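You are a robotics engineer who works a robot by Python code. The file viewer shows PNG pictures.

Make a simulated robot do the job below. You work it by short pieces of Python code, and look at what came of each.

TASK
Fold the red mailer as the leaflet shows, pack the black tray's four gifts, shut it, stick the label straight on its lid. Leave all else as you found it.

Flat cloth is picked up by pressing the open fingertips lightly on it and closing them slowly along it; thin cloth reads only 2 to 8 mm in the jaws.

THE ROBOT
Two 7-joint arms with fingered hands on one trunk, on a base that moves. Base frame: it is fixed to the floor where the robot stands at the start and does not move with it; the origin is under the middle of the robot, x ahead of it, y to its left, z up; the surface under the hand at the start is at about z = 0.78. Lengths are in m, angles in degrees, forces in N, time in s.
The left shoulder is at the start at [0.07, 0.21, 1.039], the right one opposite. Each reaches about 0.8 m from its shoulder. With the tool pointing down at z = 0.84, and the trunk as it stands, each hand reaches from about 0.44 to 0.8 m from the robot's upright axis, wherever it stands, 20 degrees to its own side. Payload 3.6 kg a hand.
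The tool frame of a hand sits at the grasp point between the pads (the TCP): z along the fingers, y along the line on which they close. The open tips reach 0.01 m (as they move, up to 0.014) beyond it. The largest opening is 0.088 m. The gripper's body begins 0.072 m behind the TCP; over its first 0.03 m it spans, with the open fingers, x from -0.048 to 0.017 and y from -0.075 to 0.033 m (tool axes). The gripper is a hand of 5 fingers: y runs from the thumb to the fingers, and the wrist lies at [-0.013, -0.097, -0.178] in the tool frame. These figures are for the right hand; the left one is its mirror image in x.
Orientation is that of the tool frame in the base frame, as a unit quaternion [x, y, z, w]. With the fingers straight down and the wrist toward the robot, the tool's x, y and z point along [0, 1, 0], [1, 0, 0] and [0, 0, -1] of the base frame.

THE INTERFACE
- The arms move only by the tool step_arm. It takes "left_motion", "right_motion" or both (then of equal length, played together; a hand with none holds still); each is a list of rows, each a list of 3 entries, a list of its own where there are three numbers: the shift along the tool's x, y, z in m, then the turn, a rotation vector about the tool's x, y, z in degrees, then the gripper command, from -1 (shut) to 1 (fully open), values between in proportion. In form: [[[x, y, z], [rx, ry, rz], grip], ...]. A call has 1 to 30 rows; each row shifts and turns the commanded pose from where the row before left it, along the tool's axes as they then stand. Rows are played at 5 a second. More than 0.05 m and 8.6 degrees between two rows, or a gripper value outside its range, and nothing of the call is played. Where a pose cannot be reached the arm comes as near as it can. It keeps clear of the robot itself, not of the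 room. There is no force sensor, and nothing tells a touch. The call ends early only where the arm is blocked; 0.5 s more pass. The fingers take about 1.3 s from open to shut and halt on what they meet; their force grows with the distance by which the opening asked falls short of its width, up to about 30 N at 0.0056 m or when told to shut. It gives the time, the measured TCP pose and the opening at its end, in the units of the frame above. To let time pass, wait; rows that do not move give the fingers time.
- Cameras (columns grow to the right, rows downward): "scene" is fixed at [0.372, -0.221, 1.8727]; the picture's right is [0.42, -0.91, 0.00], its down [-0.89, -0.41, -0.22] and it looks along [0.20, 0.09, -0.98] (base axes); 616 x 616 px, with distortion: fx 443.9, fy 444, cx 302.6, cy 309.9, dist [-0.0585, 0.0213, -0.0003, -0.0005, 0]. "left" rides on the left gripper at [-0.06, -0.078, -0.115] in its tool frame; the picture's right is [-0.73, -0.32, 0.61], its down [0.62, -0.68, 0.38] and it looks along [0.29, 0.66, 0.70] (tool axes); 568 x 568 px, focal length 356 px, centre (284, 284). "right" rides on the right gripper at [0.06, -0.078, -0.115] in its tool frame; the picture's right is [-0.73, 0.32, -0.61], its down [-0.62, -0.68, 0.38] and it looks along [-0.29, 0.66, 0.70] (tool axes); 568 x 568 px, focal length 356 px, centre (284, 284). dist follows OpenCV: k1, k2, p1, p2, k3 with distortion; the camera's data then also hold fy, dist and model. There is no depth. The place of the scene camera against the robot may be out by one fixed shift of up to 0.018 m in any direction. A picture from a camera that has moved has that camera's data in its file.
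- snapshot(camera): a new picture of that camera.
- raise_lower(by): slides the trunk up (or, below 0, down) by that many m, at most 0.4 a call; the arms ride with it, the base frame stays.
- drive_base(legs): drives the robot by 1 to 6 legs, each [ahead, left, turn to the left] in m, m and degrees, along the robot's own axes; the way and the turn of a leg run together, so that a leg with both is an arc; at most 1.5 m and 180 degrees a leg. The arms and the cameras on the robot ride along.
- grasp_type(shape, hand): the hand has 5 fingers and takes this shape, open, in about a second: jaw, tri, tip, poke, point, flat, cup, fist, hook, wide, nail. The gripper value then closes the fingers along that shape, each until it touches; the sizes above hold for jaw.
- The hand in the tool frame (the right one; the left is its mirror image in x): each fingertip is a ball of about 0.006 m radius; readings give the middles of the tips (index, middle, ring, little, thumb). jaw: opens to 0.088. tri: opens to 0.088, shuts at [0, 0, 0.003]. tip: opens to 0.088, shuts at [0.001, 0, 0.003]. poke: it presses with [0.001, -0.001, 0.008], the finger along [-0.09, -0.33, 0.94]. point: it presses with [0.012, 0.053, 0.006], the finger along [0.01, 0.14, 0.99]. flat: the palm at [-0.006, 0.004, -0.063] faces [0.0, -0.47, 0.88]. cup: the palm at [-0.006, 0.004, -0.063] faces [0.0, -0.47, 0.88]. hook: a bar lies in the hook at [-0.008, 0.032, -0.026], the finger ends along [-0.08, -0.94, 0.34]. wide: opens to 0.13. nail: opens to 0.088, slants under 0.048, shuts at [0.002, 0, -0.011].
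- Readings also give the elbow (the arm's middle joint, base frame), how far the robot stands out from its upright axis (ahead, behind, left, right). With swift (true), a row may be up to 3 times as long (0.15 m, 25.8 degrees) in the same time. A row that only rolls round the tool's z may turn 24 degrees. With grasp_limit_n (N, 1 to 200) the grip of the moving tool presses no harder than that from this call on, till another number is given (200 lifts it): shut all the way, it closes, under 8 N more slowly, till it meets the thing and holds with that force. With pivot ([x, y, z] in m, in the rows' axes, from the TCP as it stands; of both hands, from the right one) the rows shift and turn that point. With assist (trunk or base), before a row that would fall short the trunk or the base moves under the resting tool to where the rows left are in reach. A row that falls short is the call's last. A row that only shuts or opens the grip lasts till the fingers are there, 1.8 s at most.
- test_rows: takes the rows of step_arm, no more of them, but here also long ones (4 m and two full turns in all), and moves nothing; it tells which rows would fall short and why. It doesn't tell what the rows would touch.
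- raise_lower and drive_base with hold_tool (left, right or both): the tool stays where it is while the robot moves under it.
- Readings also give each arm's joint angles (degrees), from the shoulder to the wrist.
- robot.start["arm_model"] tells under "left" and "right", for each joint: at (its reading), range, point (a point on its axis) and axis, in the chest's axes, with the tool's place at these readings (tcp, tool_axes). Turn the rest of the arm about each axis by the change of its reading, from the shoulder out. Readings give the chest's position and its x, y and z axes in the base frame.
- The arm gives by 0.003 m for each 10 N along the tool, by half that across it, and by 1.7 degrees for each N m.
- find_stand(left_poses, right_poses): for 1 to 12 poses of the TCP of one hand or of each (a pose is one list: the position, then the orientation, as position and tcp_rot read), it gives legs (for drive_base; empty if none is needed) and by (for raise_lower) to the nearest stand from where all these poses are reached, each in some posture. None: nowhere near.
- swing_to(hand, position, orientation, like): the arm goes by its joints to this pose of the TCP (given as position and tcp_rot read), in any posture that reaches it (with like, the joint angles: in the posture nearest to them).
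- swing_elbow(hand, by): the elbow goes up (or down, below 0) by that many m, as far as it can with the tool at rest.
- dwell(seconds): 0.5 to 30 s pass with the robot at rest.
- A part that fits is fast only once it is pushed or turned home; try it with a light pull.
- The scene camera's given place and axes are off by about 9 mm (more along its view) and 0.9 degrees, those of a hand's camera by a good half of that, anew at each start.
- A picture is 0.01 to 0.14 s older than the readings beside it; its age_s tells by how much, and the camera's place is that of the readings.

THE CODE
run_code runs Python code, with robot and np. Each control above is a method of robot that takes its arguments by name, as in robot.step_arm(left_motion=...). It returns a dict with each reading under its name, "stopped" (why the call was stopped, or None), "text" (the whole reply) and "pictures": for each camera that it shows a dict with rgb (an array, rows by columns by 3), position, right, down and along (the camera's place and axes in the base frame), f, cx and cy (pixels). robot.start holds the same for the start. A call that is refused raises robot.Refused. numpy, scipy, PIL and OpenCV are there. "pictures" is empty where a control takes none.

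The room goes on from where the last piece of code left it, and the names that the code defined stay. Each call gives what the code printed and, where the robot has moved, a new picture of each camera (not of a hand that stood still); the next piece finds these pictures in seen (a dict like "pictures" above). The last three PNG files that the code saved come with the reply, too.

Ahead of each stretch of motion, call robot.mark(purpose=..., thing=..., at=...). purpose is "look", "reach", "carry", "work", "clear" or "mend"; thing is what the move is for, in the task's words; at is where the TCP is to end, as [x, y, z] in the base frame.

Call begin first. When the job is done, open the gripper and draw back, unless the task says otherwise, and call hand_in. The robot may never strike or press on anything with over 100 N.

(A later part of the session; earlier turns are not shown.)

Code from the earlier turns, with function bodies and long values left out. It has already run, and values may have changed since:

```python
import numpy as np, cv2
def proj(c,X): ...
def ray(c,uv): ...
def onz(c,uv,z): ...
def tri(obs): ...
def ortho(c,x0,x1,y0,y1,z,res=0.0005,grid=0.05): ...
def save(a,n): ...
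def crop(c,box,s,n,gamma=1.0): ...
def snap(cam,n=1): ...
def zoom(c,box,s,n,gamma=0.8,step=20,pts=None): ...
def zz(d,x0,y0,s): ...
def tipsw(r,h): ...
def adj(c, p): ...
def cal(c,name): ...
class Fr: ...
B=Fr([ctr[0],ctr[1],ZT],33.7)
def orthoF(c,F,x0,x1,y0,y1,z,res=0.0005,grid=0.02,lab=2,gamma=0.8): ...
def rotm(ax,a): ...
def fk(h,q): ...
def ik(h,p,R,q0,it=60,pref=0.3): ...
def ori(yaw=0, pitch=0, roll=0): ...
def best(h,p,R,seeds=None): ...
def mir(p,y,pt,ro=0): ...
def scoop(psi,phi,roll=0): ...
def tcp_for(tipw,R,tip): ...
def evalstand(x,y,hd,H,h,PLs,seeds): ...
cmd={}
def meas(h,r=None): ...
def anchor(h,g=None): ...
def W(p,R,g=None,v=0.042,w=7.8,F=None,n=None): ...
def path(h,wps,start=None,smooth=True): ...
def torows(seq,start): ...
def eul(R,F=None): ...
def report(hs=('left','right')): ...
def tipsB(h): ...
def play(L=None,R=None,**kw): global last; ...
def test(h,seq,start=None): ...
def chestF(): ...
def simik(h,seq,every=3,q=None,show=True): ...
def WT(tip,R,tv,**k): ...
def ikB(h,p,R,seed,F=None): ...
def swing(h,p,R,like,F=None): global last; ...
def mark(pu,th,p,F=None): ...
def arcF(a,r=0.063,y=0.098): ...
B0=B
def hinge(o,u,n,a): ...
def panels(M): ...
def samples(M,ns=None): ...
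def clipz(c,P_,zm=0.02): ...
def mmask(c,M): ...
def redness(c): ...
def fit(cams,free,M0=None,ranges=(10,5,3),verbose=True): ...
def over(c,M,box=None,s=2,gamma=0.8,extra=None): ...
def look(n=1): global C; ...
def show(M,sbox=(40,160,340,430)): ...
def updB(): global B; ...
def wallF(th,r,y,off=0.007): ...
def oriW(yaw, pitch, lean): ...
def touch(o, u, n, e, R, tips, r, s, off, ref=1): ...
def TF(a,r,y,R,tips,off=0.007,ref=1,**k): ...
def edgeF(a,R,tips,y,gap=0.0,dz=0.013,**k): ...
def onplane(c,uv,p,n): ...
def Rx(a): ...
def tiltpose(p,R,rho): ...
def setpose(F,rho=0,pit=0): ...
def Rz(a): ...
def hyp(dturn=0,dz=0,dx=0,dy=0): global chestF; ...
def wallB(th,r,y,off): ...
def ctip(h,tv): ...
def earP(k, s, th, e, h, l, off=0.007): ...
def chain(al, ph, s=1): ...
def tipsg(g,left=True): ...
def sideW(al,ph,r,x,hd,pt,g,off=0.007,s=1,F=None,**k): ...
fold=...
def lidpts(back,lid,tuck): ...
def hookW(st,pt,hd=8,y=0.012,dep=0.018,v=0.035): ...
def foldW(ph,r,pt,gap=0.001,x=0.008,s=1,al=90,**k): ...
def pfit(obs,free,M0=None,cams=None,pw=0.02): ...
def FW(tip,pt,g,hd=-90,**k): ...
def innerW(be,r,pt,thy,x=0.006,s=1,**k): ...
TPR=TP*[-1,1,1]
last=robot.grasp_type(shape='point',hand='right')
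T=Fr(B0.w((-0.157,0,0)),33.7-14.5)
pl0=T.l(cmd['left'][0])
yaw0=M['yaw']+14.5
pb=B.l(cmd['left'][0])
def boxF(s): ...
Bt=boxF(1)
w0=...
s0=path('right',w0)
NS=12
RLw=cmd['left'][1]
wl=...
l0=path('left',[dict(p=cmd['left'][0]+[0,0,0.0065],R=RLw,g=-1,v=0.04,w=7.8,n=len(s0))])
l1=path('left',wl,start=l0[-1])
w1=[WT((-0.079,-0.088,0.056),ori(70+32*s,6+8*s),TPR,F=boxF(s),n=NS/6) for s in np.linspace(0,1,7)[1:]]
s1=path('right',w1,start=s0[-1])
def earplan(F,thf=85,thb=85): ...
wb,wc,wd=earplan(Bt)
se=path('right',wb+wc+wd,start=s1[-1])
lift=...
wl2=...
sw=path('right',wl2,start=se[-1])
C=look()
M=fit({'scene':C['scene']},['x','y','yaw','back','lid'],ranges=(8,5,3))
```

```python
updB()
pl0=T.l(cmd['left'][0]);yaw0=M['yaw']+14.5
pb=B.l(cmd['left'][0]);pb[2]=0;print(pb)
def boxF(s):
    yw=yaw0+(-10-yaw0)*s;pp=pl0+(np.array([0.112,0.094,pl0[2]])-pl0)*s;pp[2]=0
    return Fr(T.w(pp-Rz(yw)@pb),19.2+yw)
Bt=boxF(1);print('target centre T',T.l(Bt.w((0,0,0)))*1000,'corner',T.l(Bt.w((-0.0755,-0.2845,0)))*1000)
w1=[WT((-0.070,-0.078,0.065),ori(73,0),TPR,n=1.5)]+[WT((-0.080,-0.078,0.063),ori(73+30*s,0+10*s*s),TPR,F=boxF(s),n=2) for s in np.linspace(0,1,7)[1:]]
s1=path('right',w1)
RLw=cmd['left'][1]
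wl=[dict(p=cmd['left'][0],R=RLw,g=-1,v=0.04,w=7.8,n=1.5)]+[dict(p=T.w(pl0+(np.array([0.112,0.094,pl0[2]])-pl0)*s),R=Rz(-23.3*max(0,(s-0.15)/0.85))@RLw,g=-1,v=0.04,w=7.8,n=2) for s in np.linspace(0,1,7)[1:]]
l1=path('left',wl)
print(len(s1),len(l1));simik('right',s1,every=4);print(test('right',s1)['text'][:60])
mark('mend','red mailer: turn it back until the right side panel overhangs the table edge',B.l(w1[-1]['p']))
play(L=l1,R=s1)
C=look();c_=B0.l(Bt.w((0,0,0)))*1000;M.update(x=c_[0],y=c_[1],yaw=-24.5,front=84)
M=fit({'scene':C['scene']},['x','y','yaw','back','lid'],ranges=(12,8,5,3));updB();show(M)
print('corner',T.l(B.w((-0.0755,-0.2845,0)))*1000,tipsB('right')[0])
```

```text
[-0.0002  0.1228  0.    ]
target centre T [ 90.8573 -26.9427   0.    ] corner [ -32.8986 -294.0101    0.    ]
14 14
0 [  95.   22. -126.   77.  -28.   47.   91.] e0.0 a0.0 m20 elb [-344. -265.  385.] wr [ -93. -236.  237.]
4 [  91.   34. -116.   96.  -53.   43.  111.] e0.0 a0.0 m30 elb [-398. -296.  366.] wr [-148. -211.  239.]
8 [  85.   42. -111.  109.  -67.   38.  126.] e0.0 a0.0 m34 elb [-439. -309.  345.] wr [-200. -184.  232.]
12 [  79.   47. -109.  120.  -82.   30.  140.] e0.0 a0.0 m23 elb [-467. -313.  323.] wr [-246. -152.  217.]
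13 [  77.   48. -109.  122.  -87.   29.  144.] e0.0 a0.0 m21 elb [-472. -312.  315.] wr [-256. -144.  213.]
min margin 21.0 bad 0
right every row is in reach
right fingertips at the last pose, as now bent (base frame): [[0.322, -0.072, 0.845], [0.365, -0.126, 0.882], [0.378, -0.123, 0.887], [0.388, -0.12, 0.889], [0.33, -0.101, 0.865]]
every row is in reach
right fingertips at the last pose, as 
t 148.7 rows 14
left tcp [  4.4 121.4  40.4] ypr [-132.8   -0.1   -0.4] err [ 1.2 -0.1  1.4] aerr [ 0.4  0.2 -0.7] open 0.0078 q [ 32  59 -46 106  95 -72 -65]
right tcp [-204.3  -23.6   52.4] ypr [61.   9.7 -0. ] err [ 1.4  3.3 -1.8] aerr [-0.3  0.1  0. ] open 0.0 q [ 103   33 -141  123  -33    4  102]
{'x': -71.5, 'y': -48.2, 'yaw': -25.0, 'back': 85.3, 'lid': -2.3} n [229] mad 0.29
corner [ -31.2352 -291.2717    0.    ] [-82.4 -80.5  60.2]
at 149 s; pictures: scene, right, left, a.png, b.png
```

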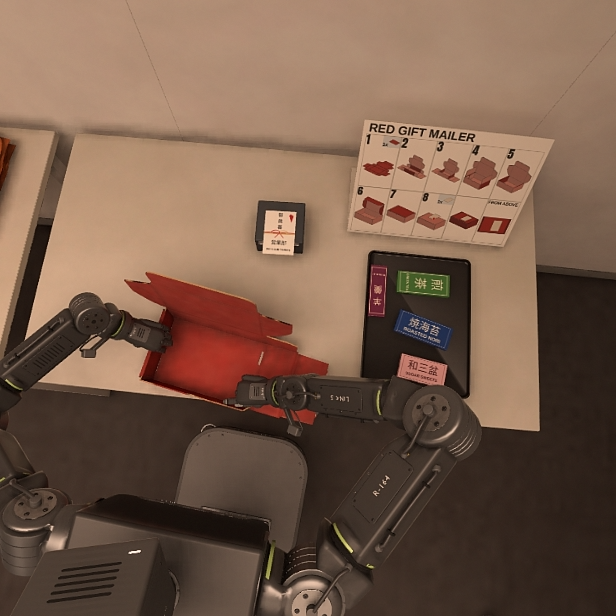

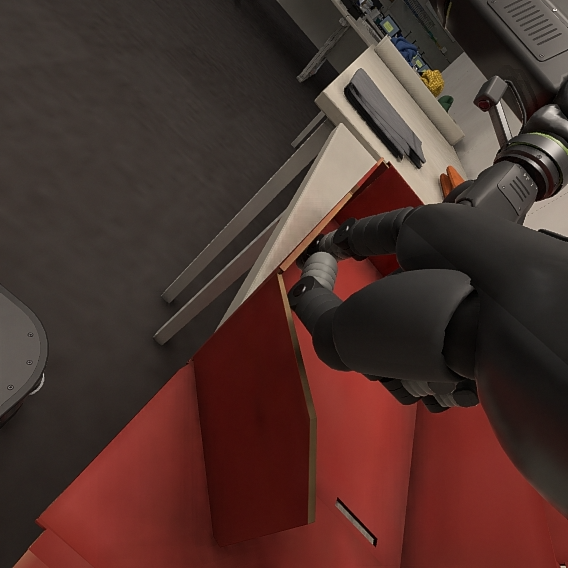

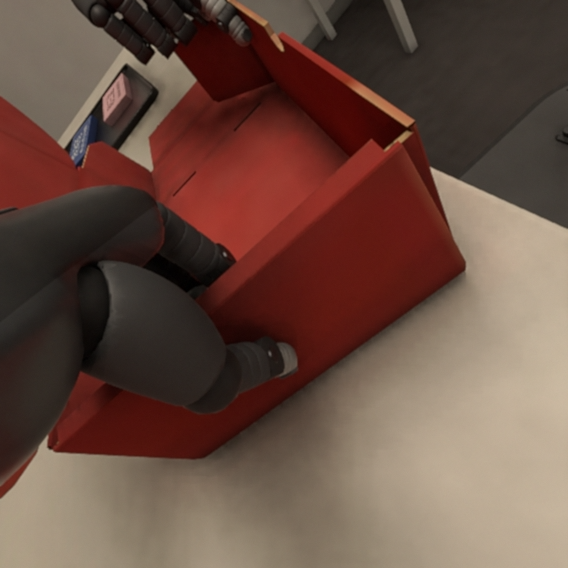

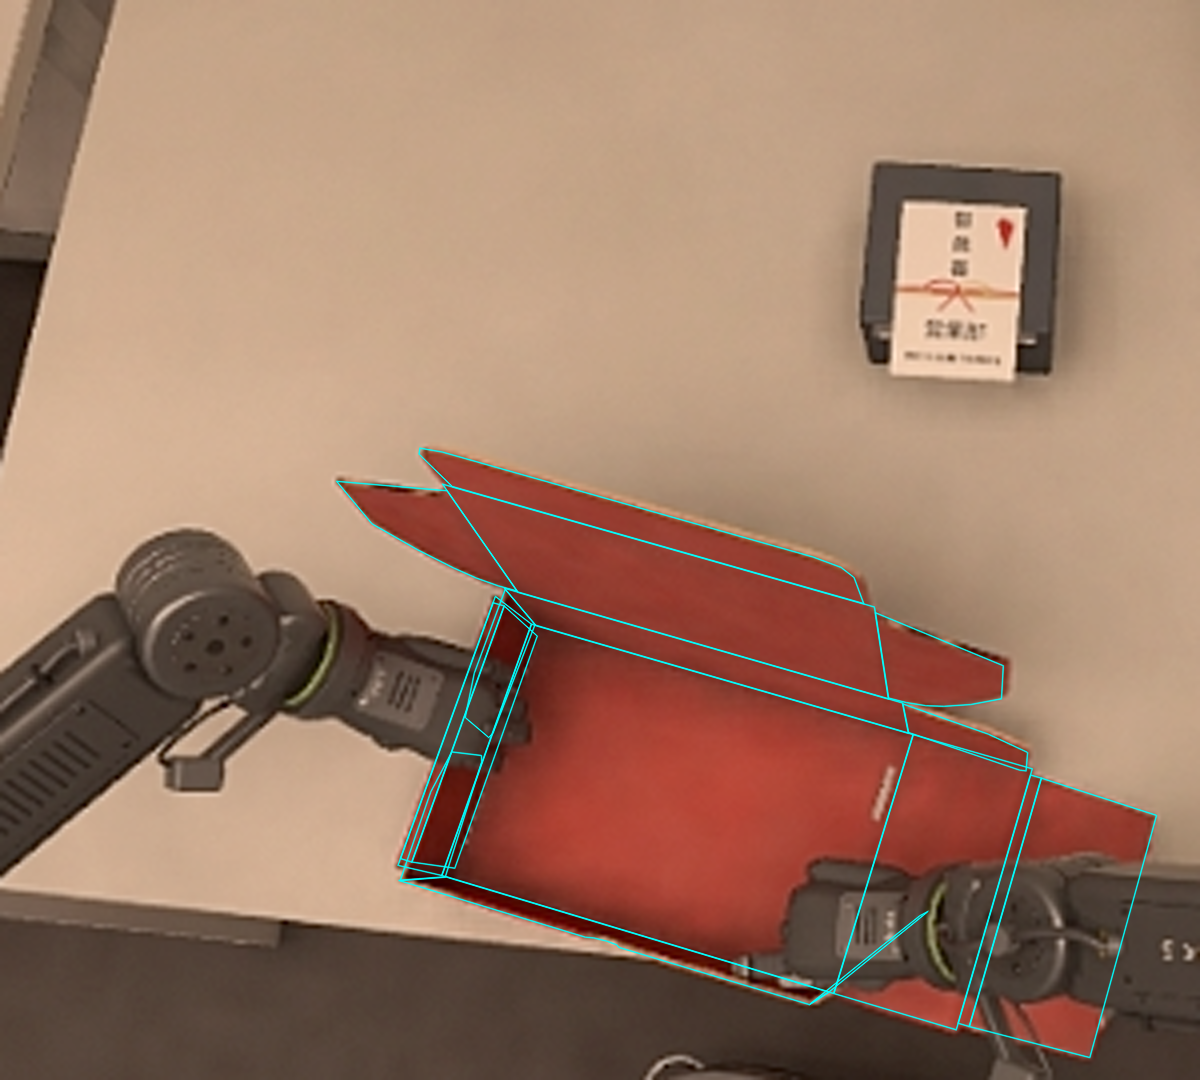

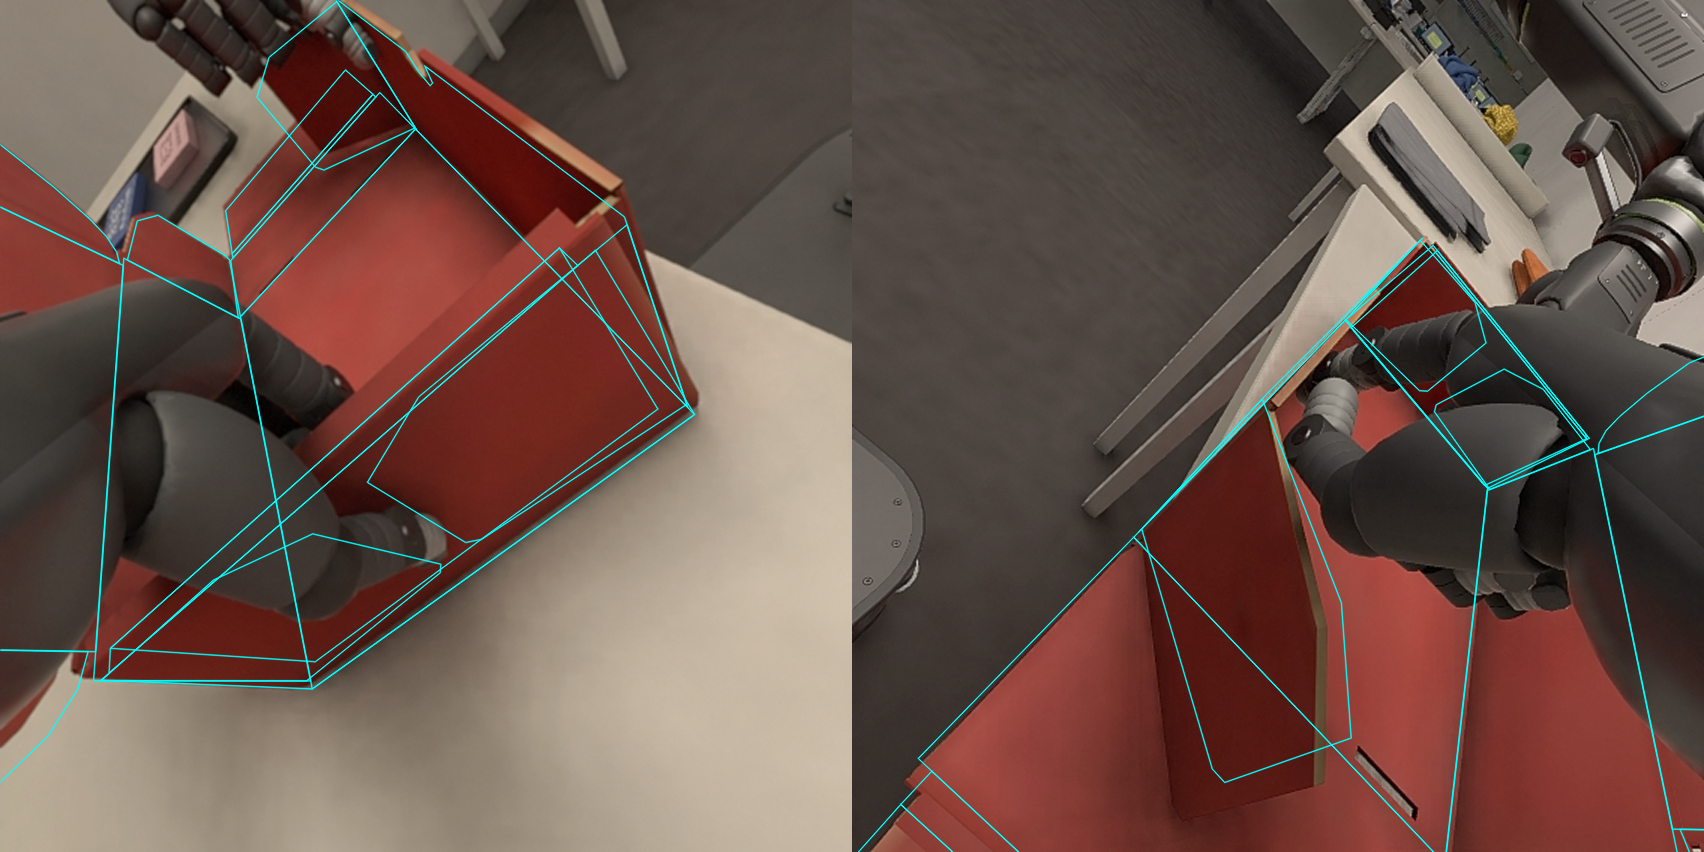

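```python
pL=B.l(cmd['left'][0]);RL=B.R.T@cmd['left'][1];print(pL,eul(cmd['left'][1]))
Rl=ori(-26,2)
wl=[W(pL+[0,0,-0.002],RL,g=-0.3,n=2),W(pL+[0,-0.001,0.03],ori(-86,0),g=-0.2,v=0.02),W(pL+[-0.003,-0.006,0.066],ori(-75,0),g=-0.1,v=0.03),W((-0.006,0.06,0.098),ori(-46,1)),W((-0.007,0.032,0.05),ori(-28,2)),W((-0.007,0.03,0.02),Rl,v=0.03),W((-0.007,0.03,0.003),Rl,v=0.009)]
sl=path('left',wl);simik('left',sl,every=3)
wb,wc,wd=earplan(B,85,85)
wb[0]=WT((-0.073,-0.085,0.099),ori(100,14),TPR,v=0.02)
sr=path('right',wb[:3]);simik('right',sr,every=2)
print(test('left',sl)['text'][:30],test('right',sr)['text'][:30])
mark('reach','red mailer: hold its base; front-right ear',(-0.007,0.03,0.003))
play(L=sl,R=[tuple(cmd['right'])]*4+sr)
C=look();M['eFR']=48
M=fit({'scene':C['scene'],'left':C['left'],'right':C['right']},['x','y','yaw','front','back','lid'],ranges=(8,5,3));updB();show(M)
```

```text
[-0.0048  0.1204  0.039 ] [-89.7  -0.    0. ]
0 [ 34.  60. -50. 106.  97. -69. -65.] e0.0 a0.0 m12 elb [-253.  347.  244.] wr [  7. 217. 215.]
3 [ 42.  66. -55. 112.  99. -64. -55.] e0.0 a0.0 m16 elb [-257.  363.  279.] wr [ -5. 216. 258.]
6 [ 43.  69. -56. 126.  81. -53. -17.] e0.0 a0.0 m18 elb [-268.  370.  291.] wr [-46. 180. 280.]
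9 [ 39.  61. -61. 134.  45. -58.  28.] e0.0 a0.0 m10 elb [-250.  351.  254.] wr [-81. 113. 254.]
12 [ 31.  55. -66. 128.  24. -57.  43.] e0.0 a0.0 m15 elb [-254.  329.  213.] wr [-94.  86. 183.]
13 [ 30.  55. -66. 127.  23. -56.  43.] e0.0 a0.0 m16 elb [-255.  329.  211.] wr [-94.  86. 177.]
min margin 10.5 bad 0
0 [ 105.   38. -139.  125.  -33.    7.  103.] e0.0 a0.0 m7 elb [ -32. -482.  421.] wr [ -16. -259.  232.]
2 [ 100.   56. -135.  128.  -38.   11.   99.] e0.0 a0.0 m11 elb [ -88. -558.  387.] wr [ -26. -324.  224.]
4 [  80.   73. -121.  126.  -30.   17.   80.] e0.0 a0.0 m17 elb [-164. -610.  342.] wr [ -49. -392.  183.]
5 [  62.   72. -111.  121.  -14.   17.   59.] e0.0 a0.0 m23 elb [-172. -608.  312.] wr [ -60. -403.  136.]
min margin 8.0 bad 0
left every row is in reach
left fingertips at the last pose, as now bent (base frame): [[0.386, 0.041, 0.784], [0.391, 0.055, 0.786], [0.395, 0.066, 0.787], [0.399, 0.078, 0.798], [0.371, 0.048, 0.784]]
right every row is in reach
right fingertips at the last pose, as now bent (base frame): [[0.355, -0.175, 0.825], [0.379, -0.246, 0.843], [0.392, -0.249, 0.847], [0.402, -0.25, 0.849], [0.353, -0.208, 0.835]]
every row is in reach
left fin every row is in reach
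right fi
t 153.8 rows 14
left tcp [-7.3 29.1 10.1] ypr [-26.4   0.9   0.3] err [-0.3 -0.9  7.1] aerr [ 0.7  0.8 -0.4] open 0.0404 q [ 19  50 -51 128  26 -62  32]
right tcp [ -57.2 -228.3   18.6] ypr [85.2 27.  -0.1] err [ 0.8  7.1 -2.4] aerr [-0.1 -0.1  0.2] open 0.0804 q [  60   71 -109  120  -17   16   61]
{'x': -75.7, 'y': -45.8, 'yaw': -25.2, 'front': 86.8, 'back': 82.4, 'lid': 1.0} n [238, 28, 267] mad 0.57
at 154 s; pictures: scene, right, left, a.png, b.png
```

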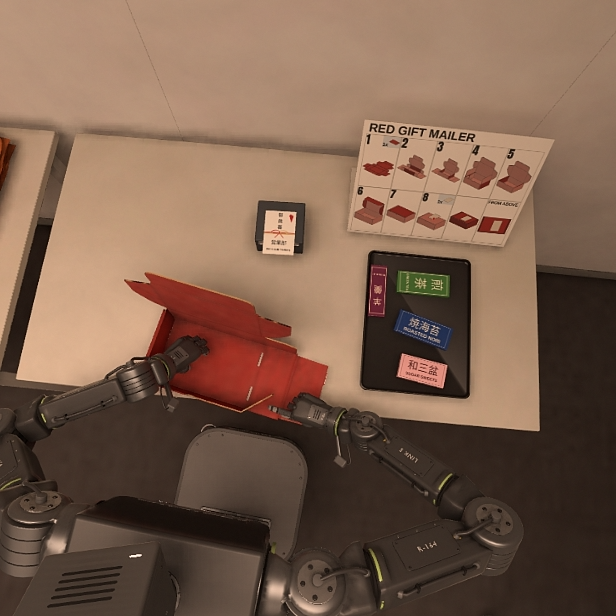

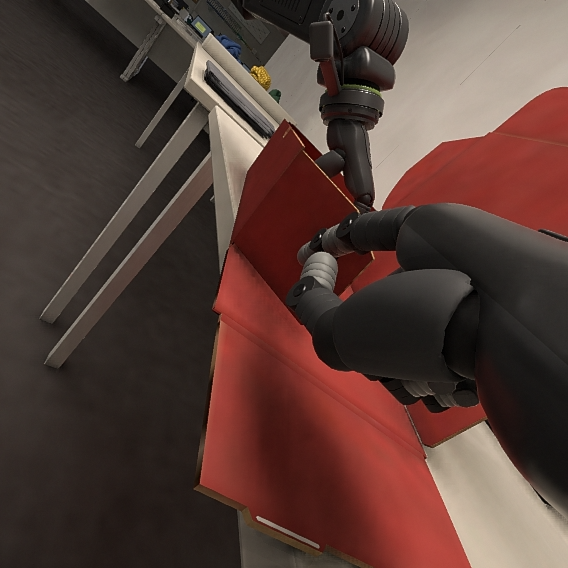

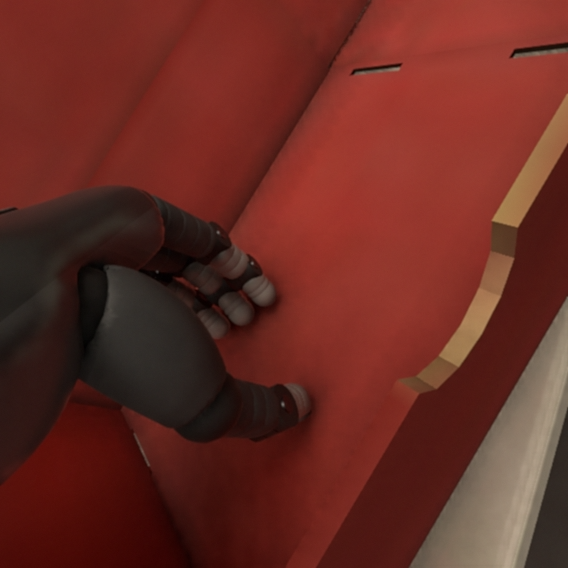

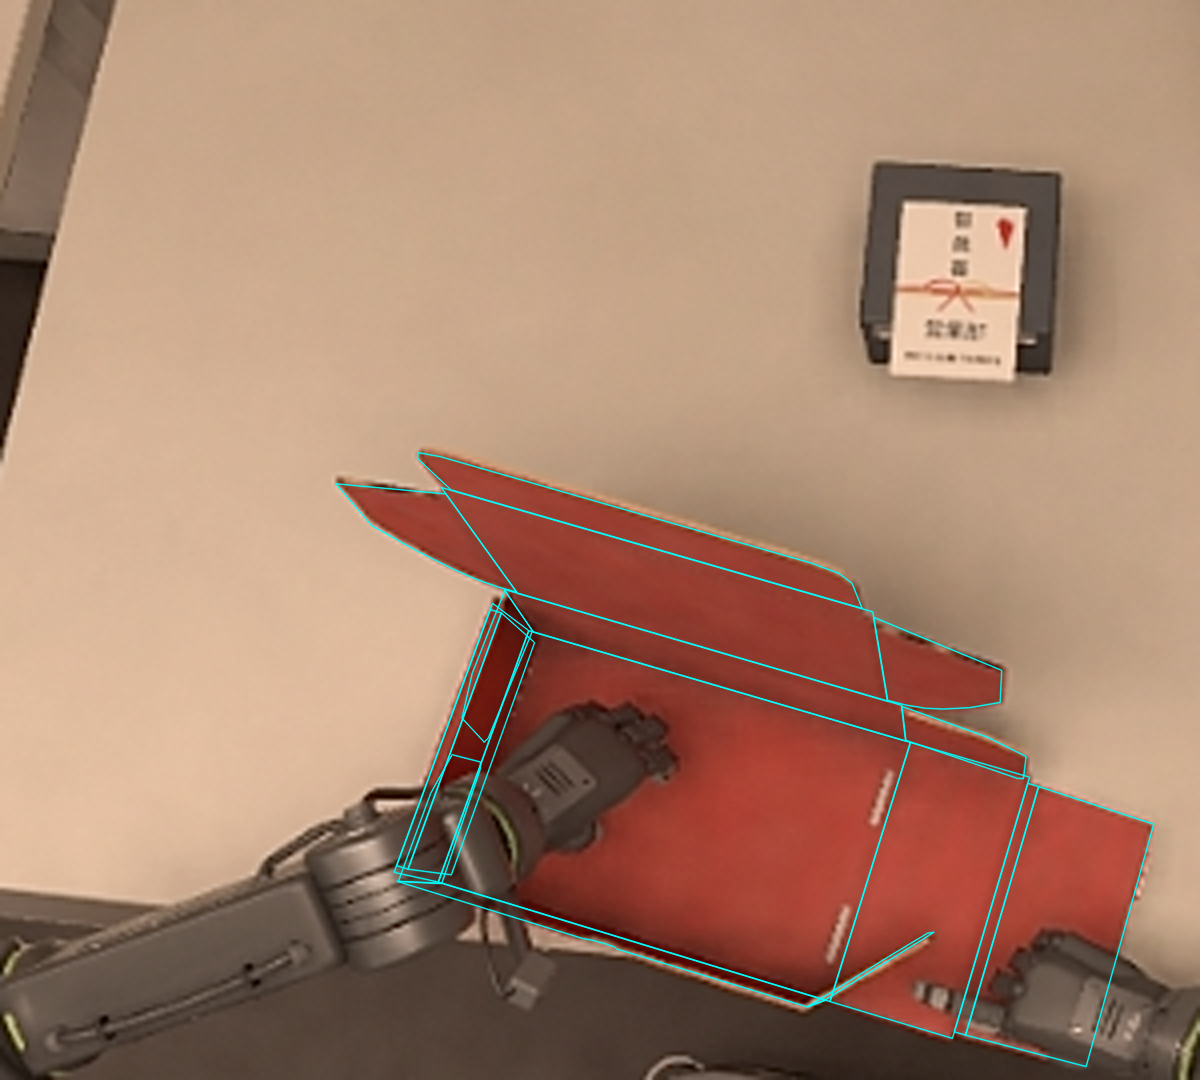

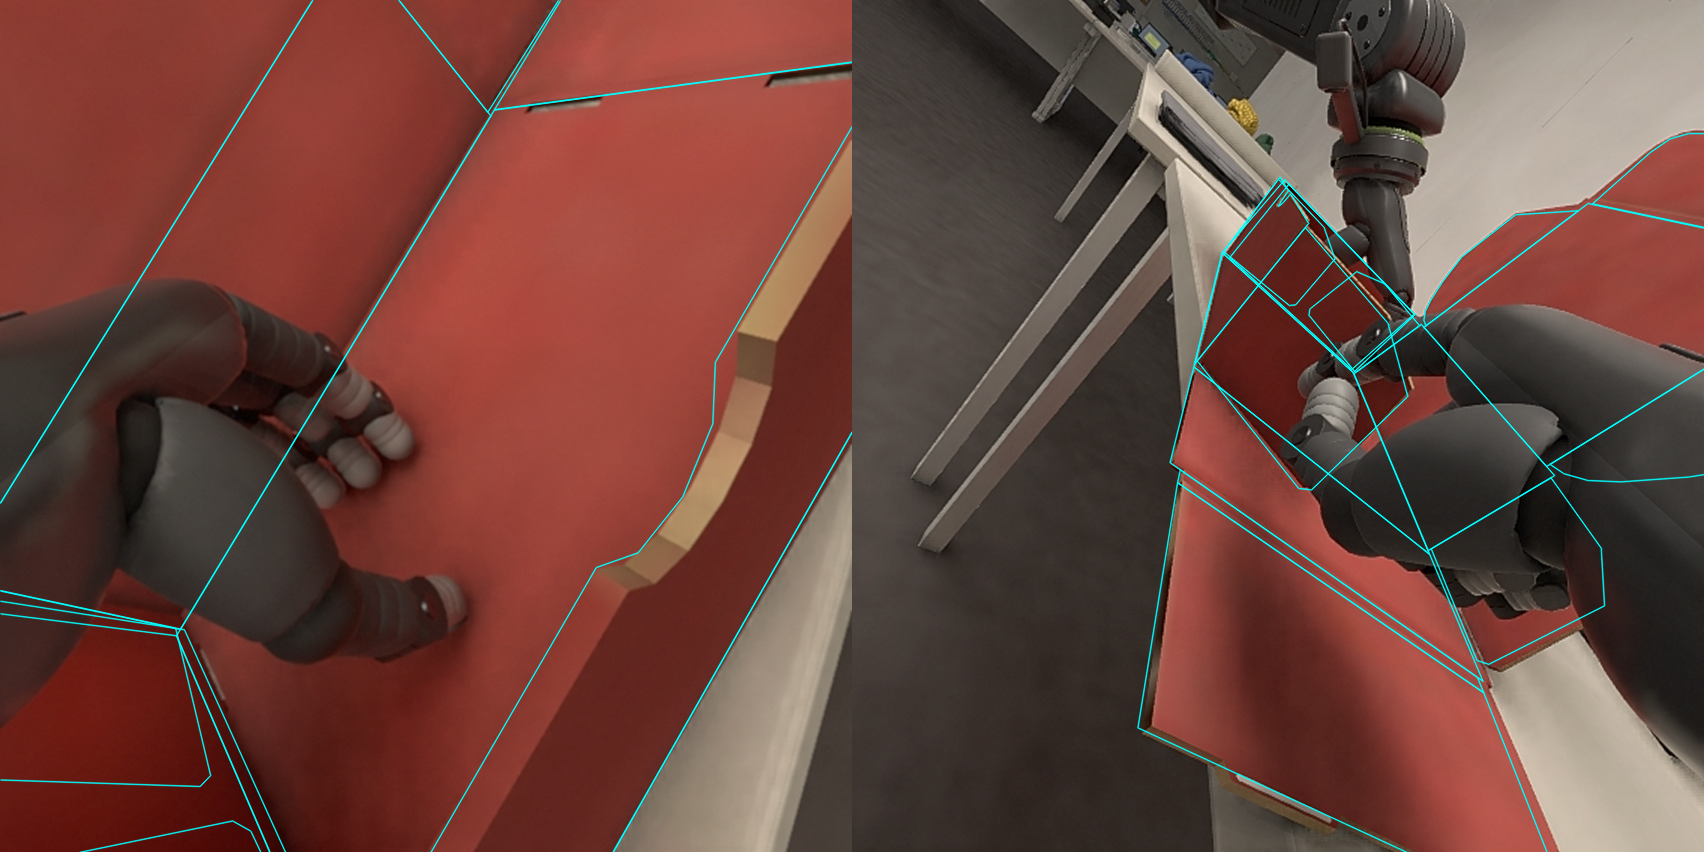

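```python
M1=fit({'scene':C['scene']},['x','y','yaw','front','back','lid'],ranges=(5,3))
for k in ('x','y','yaw','front','back','lid'): M[k]=(M[k]+M1[k])/2
updB()
cmd['right'][0]=cmd['right'][0]+B.R@np.array([0.001,0.004,-0.001])
wb,wc,wd=earplan(B,85,84)
sb=path('right',wb[3:]);sb+=[sb[-1]]
print(test('right',sb)['text'][:30])
mark('work','red mailer: fold the front-right ear in',B.l(wb[-1]['p']))
play(R=sb)
print(tipsB('right')[0],earP(-1,-1,85,150,0.023,0.063)*1000)
C=look();M['eFR']=145
M1=fit({'scene':C['scene']},['x','y','yaw','back','lid'],ranges=(5,3));show(M)
```

```text
{'x': -74.4, 'y': -45.9, 'yaw': -25.5, 'front': 85.3, 'back': 83.7, 'lid': -0.5} n [235] mad 0.25
right every row is in reach
right fingertips at the last pose, as now bent (base frame): [[0.351, -0.062, 0.81], [0.39, -0.125, 0.834], [0.404, -0.125, 0.838], [0.414, -0.123, 0.84], [0.357, -0.094, 0.822]]
every row is in reach
right fi
t 155.7 rows 7
right tcp [ -30.2 -119.8    7.2] ypr [98.4 20.7 -0. ] err [-2.8  0.6 -1.2] aerr [-0.3 -0.1  0.4] open 0.0 q [  79   42 -124  111  -20   11   76]
[-48.6 -73.4  25.3] [-46.5853 -71.9404  27.1862]
{'x': -74.4, 'y': -45.9, 'yaw': -25.5, 'back': 83.8, 'lid': -0.6} n [240] mad 0.24
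at 156 s; pictures: scene, right, a.png, b.png
```

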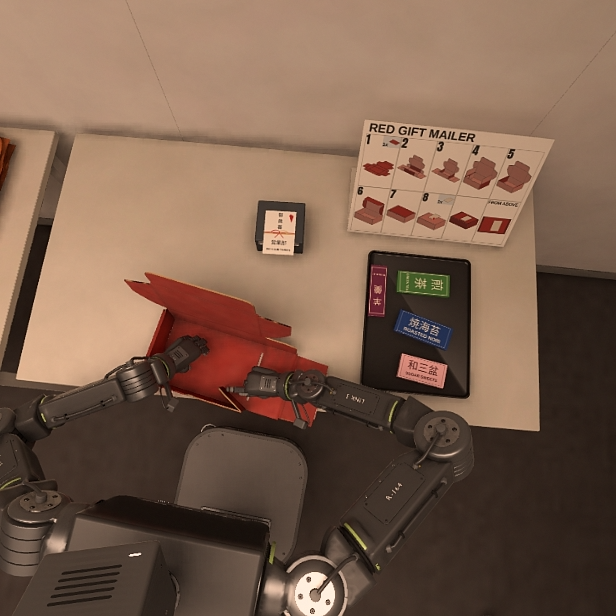

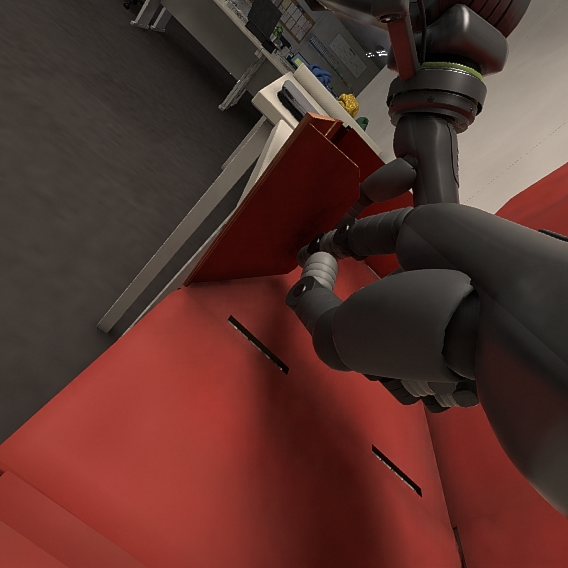

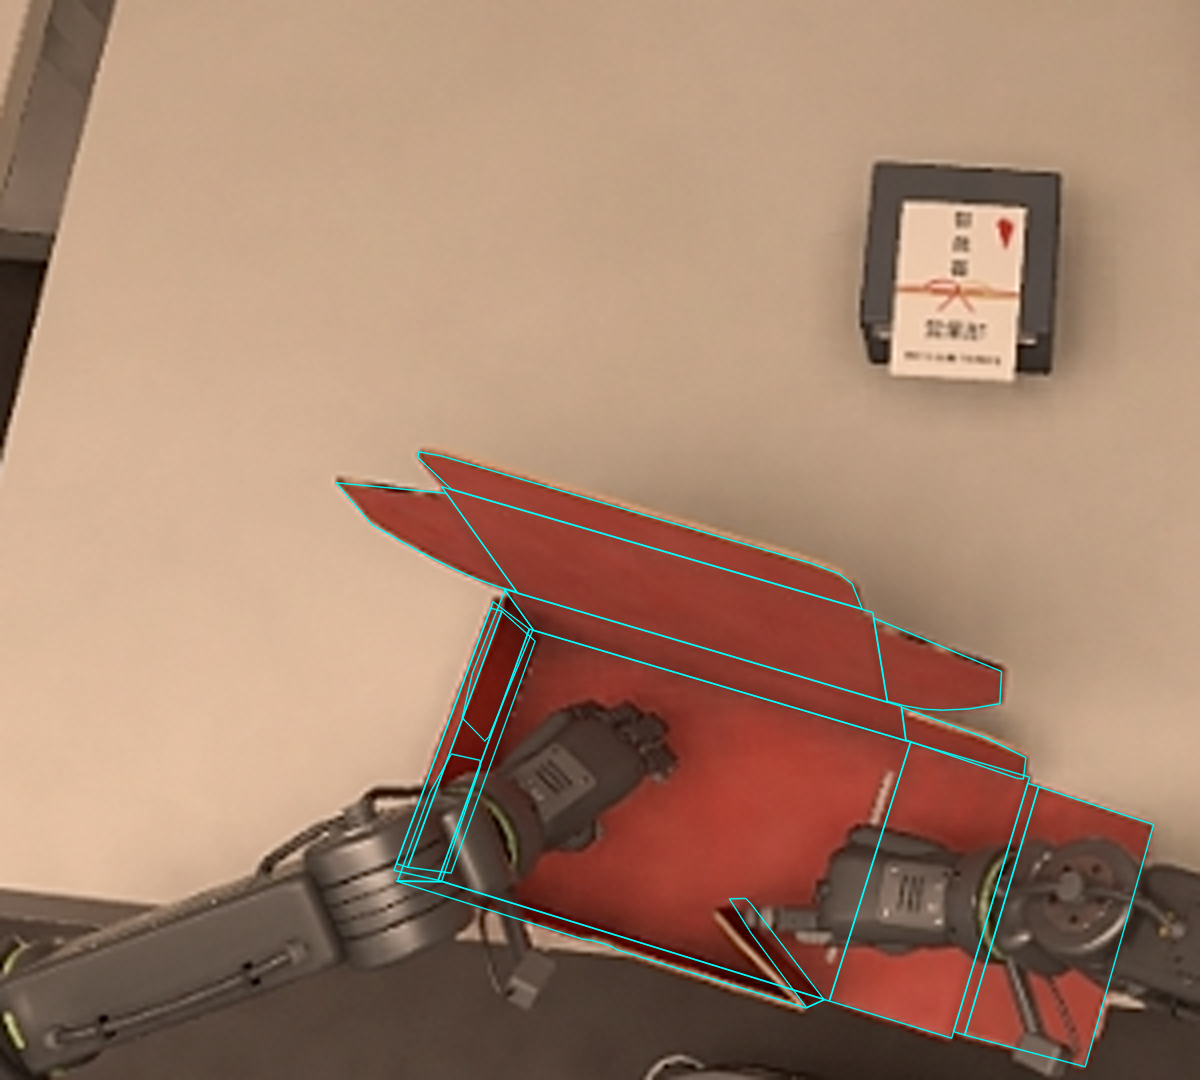

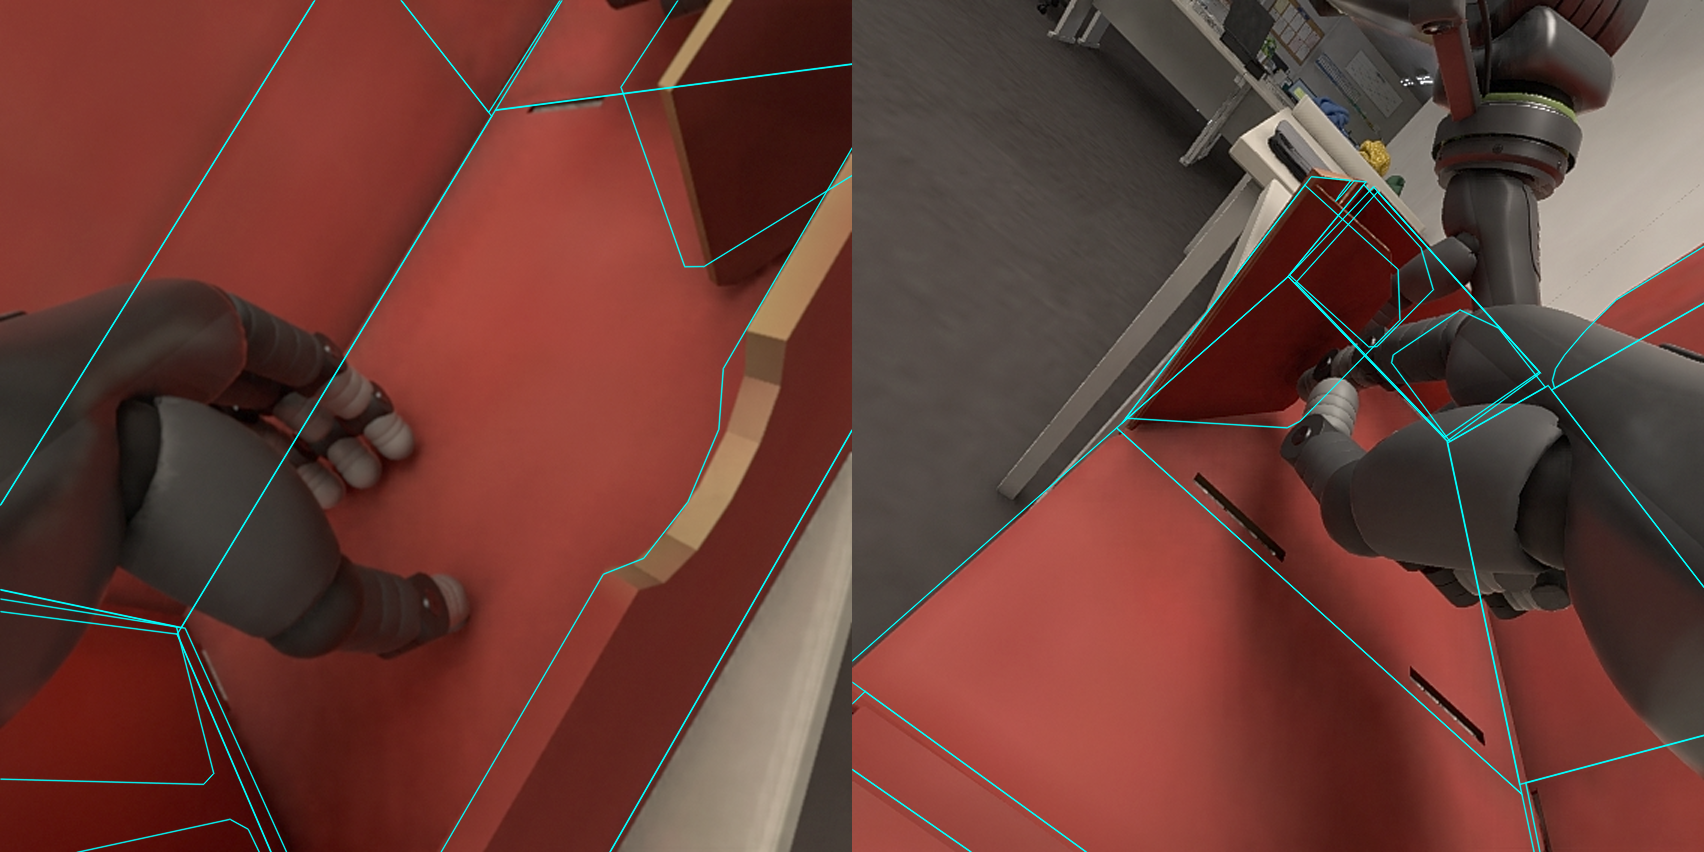

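```python
wx=[WT(earP(-1,-1,85,161,0.023,0.063),ori(101,20),TPR,v=0.007)]
sx=path('right',wx)
play(R=sx+[sx[-1]])
print(tipsB('right')[0],earP(-1,-1,85,161,0.023,0.063)*1000,last['right_fingertips'][0])
wc=[WT(earP(-1,-1,85,140,0.024,0.063),ori(97,21),TPR,v=0.03)]+wc
sc=path('right',wc)
print(test('right',sc)['text'][:30])
mark('reach','red mailer: back-right ear',B.l(wc[-1]['p']))
play(R=sc)
C=look();M['eFR']=84
M1=fit({'scene':C['scene']},['x','y','yaw','back','lid'],ranges=(5,3));show(M)
```

```text
t 156.7 rows 3
right tcp [ -37.8 -113.3    9.1] ypr [101.2  20.   -0. ] err [-2.6  0.2  0.8] aerr [-0.  -0.1  0.2] open 0.0 q [  80   40 -126  111  -20   11   77]
[-59.5 -66.3  28.1] [-56.9784 -65.7113  26.277 ] [0.0122, 0.0537, -0.0007]
right every row is in reach
right fingertips at the last pose, as now bent (base frame): [[0.516, -0.164, 0.822], [0.523, -0.24, 0.84], [0.536, -0.246, 0.844], [0.545, -0.249, 0.846], [0.507, -0.197, 0.831]]
every row is in reach
right fi
t 158.7 rows 7
right tcp [  98.1 -251.6   16.2] ypr [71.9 25.   0.3] err [-0.4 -3.   0.5] aerr [ 0.1  0.3 -0.1] open 0.0805 q [  66   62 -105   99  -11   19   71]
{'x': -74.7, 'y': -45.7, 'yaw': -25.5, 'back': 83.3, 'lid': -0.0} n [209] mad 0.28
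at 159 s; pictures: scene, right, a.png, b.png
```

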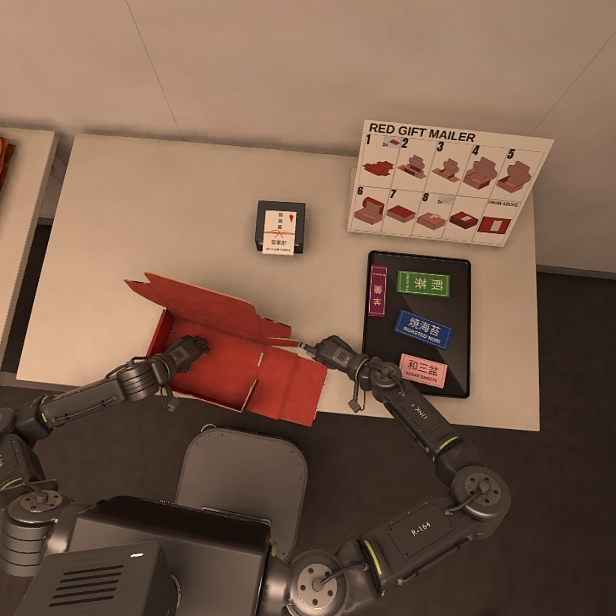

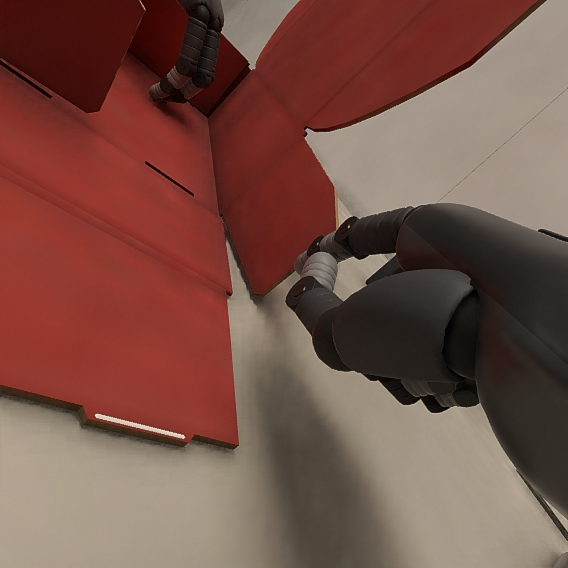

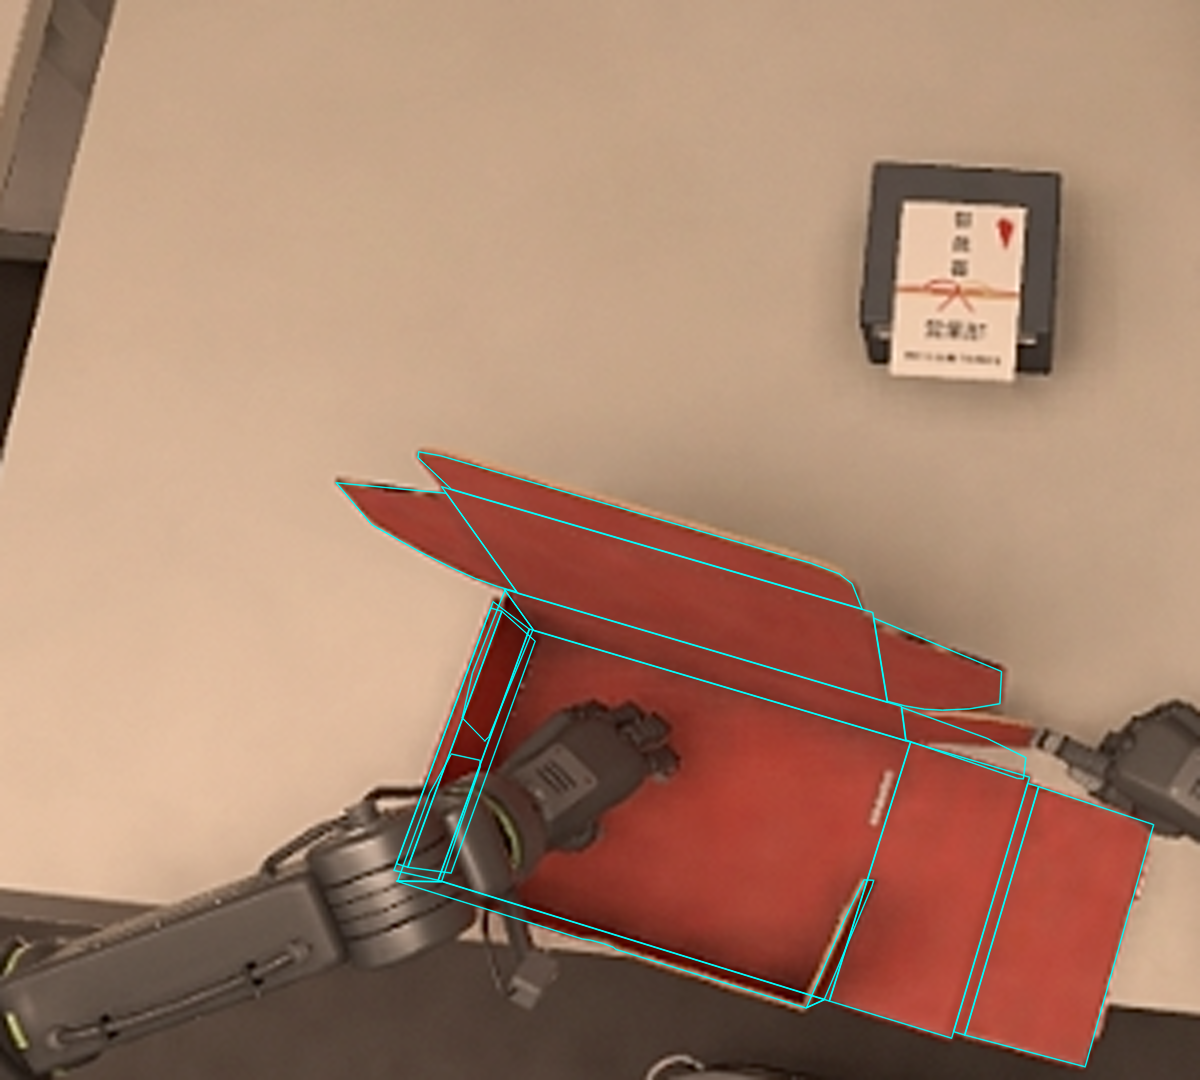

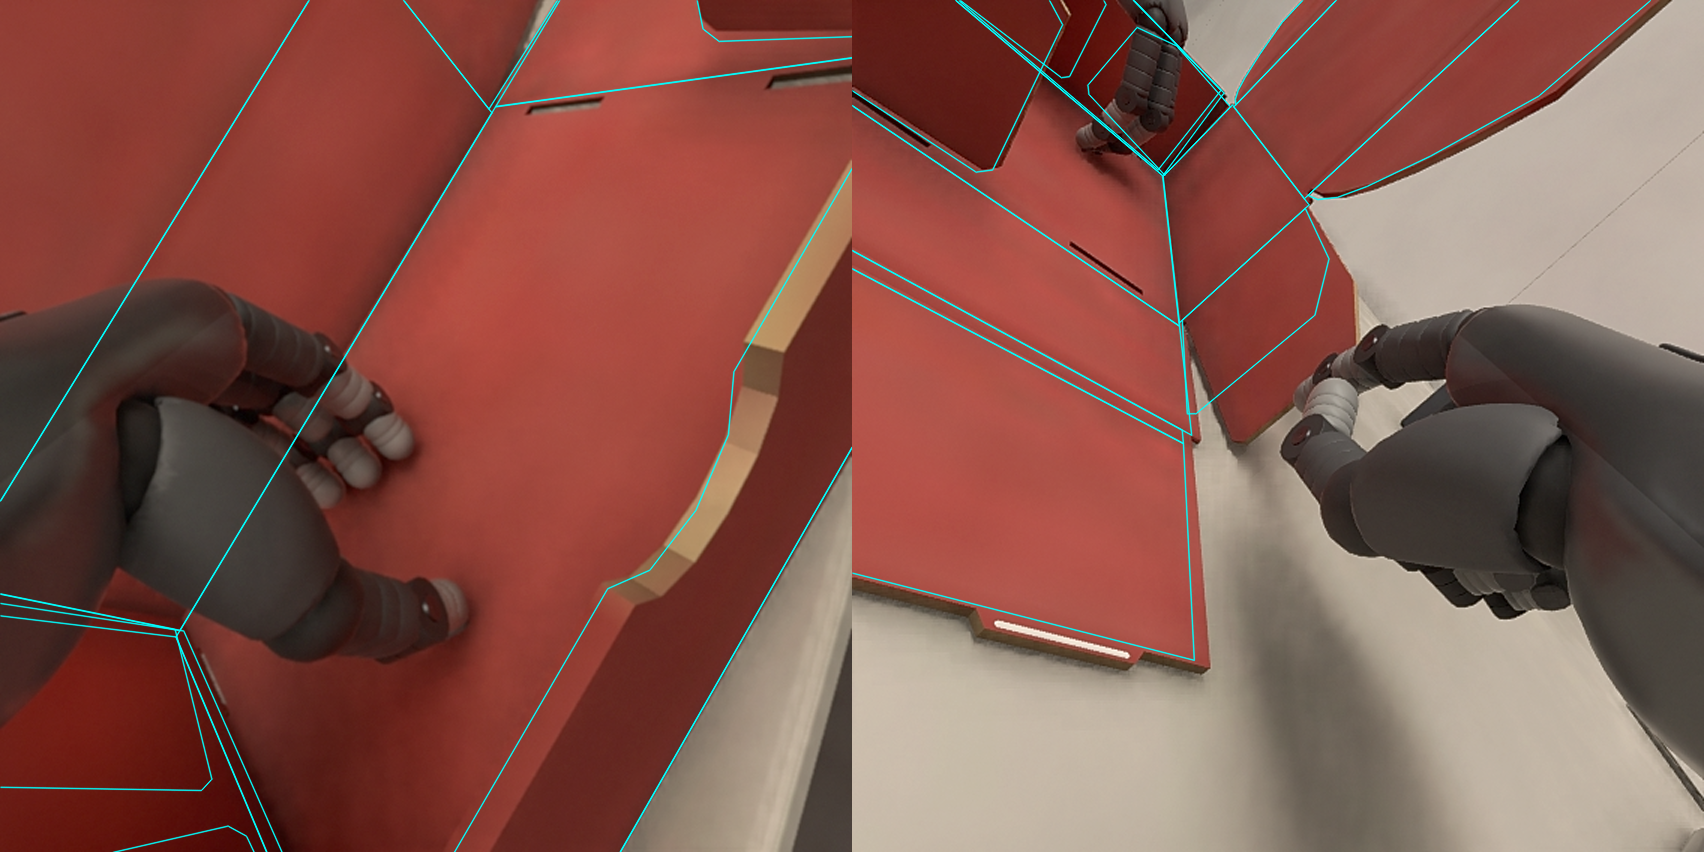

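```python
thb=83.5
wd0=[WT((0.105,-0.220,0.038),ori(72,25),TPR,n=1.5),WT((0.124,-0.216,0.038),ori(73,25),TPR,n=1.5),WT((0.123,-0.190,0.036),ori(75,25),TPR,n=1.5)]
wd=[WT(earP(1,-1,thb,e,h,0.062),ori(hd,pt),TPR,v=v) for e,h,hd,pt,v in ((-8,0.032,75,25,0.02),(25,0.028,73,25,0.028),(55,0.026,70,25,0.028),(85,0.025,67,24,0.028),(115,0.024,64,23,0.028),(145,0.023,62,22,0.022),(162,0.023,62,21,0.012))]
sd=path('right',wd0+wd);sd+=[sd[-1]]
simik('right',sd,every=4);print(test('right',sd)['text'][:30])
mark('work','red mailer: fold the back-right ear in',B.l(wd[-1]['p']))
play(R=sd)
print(tipsB('right')[0],earP(1,-1,thb,162,0.023,0.062)*1000,last['right_fingertips'][0])
C=look();M['eBR']=160
M1=fit({'scene':C['scene']},['x','y','yaw','back','lid'],ranges=(5,3));show(M)
```

```text
0 [  65.   63. -103.   97.  -12.   22.   71.] e0.0 a0.0 m43 elb [-122. -584.  302.] wr [  61. -426.  136.]
4 [  64.   56. -100.   91.  -18.   24.   77.] e0.0 a0.0 m46 elb [ -99. -561.  289.] wr [  89. -400.  133.]
8 [  58.   63. -102.  116.  -22.   -0.   78.] e0.0 a0.0 m28 elb [-133. -585.  284.] wr [ -22. -361.  132.]
12 [  63.   47. -108.  115.   -8.  -22.   73.] e0.0 a0.0 m28 elb [ -73. -523.  267.] wr [ -26. -265.  138.]
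14 [  64.   46. -107.  114.   -3.  -21.   69.] e0.0 a0.0 m30 elb [ -69. -517.  267.] wr [ -15. -259.  139.]
min margin 24.3 bad 0
right every row is in reach
right fingertips at the last pose, as now bent (base frame): [[0.454, -0.045, 0.807], [0.448, -0.115, 0.833], [0.459, -0.123, 0.837], [0.468, -0.127, 0.84], [0.439, -0.071, 0.821]]
every row is in reach
right fi
t 163.2 rows 15
right tcp [  44.2 -117.3    8.5] ypr [62.1 20.9  0.1] err [-1.8 -0.5  0.6] aerr [-0.   0.1  0.1] open 0.0805 q [  64   46 -107  115   -3  -22   70]
[ 57.7 -68.6  27.8] [ 58.9532 -66.1976  26.7747] [0.0109, 0.053, -0.0004]
{'x': -74.2, 'y': -46.1, 'yaw': -25.5, 'back': 84.1, 'lid': -1.0} n [238] mad 0.27
at 163 s; pictures: scene, right, a.png, b.png
```

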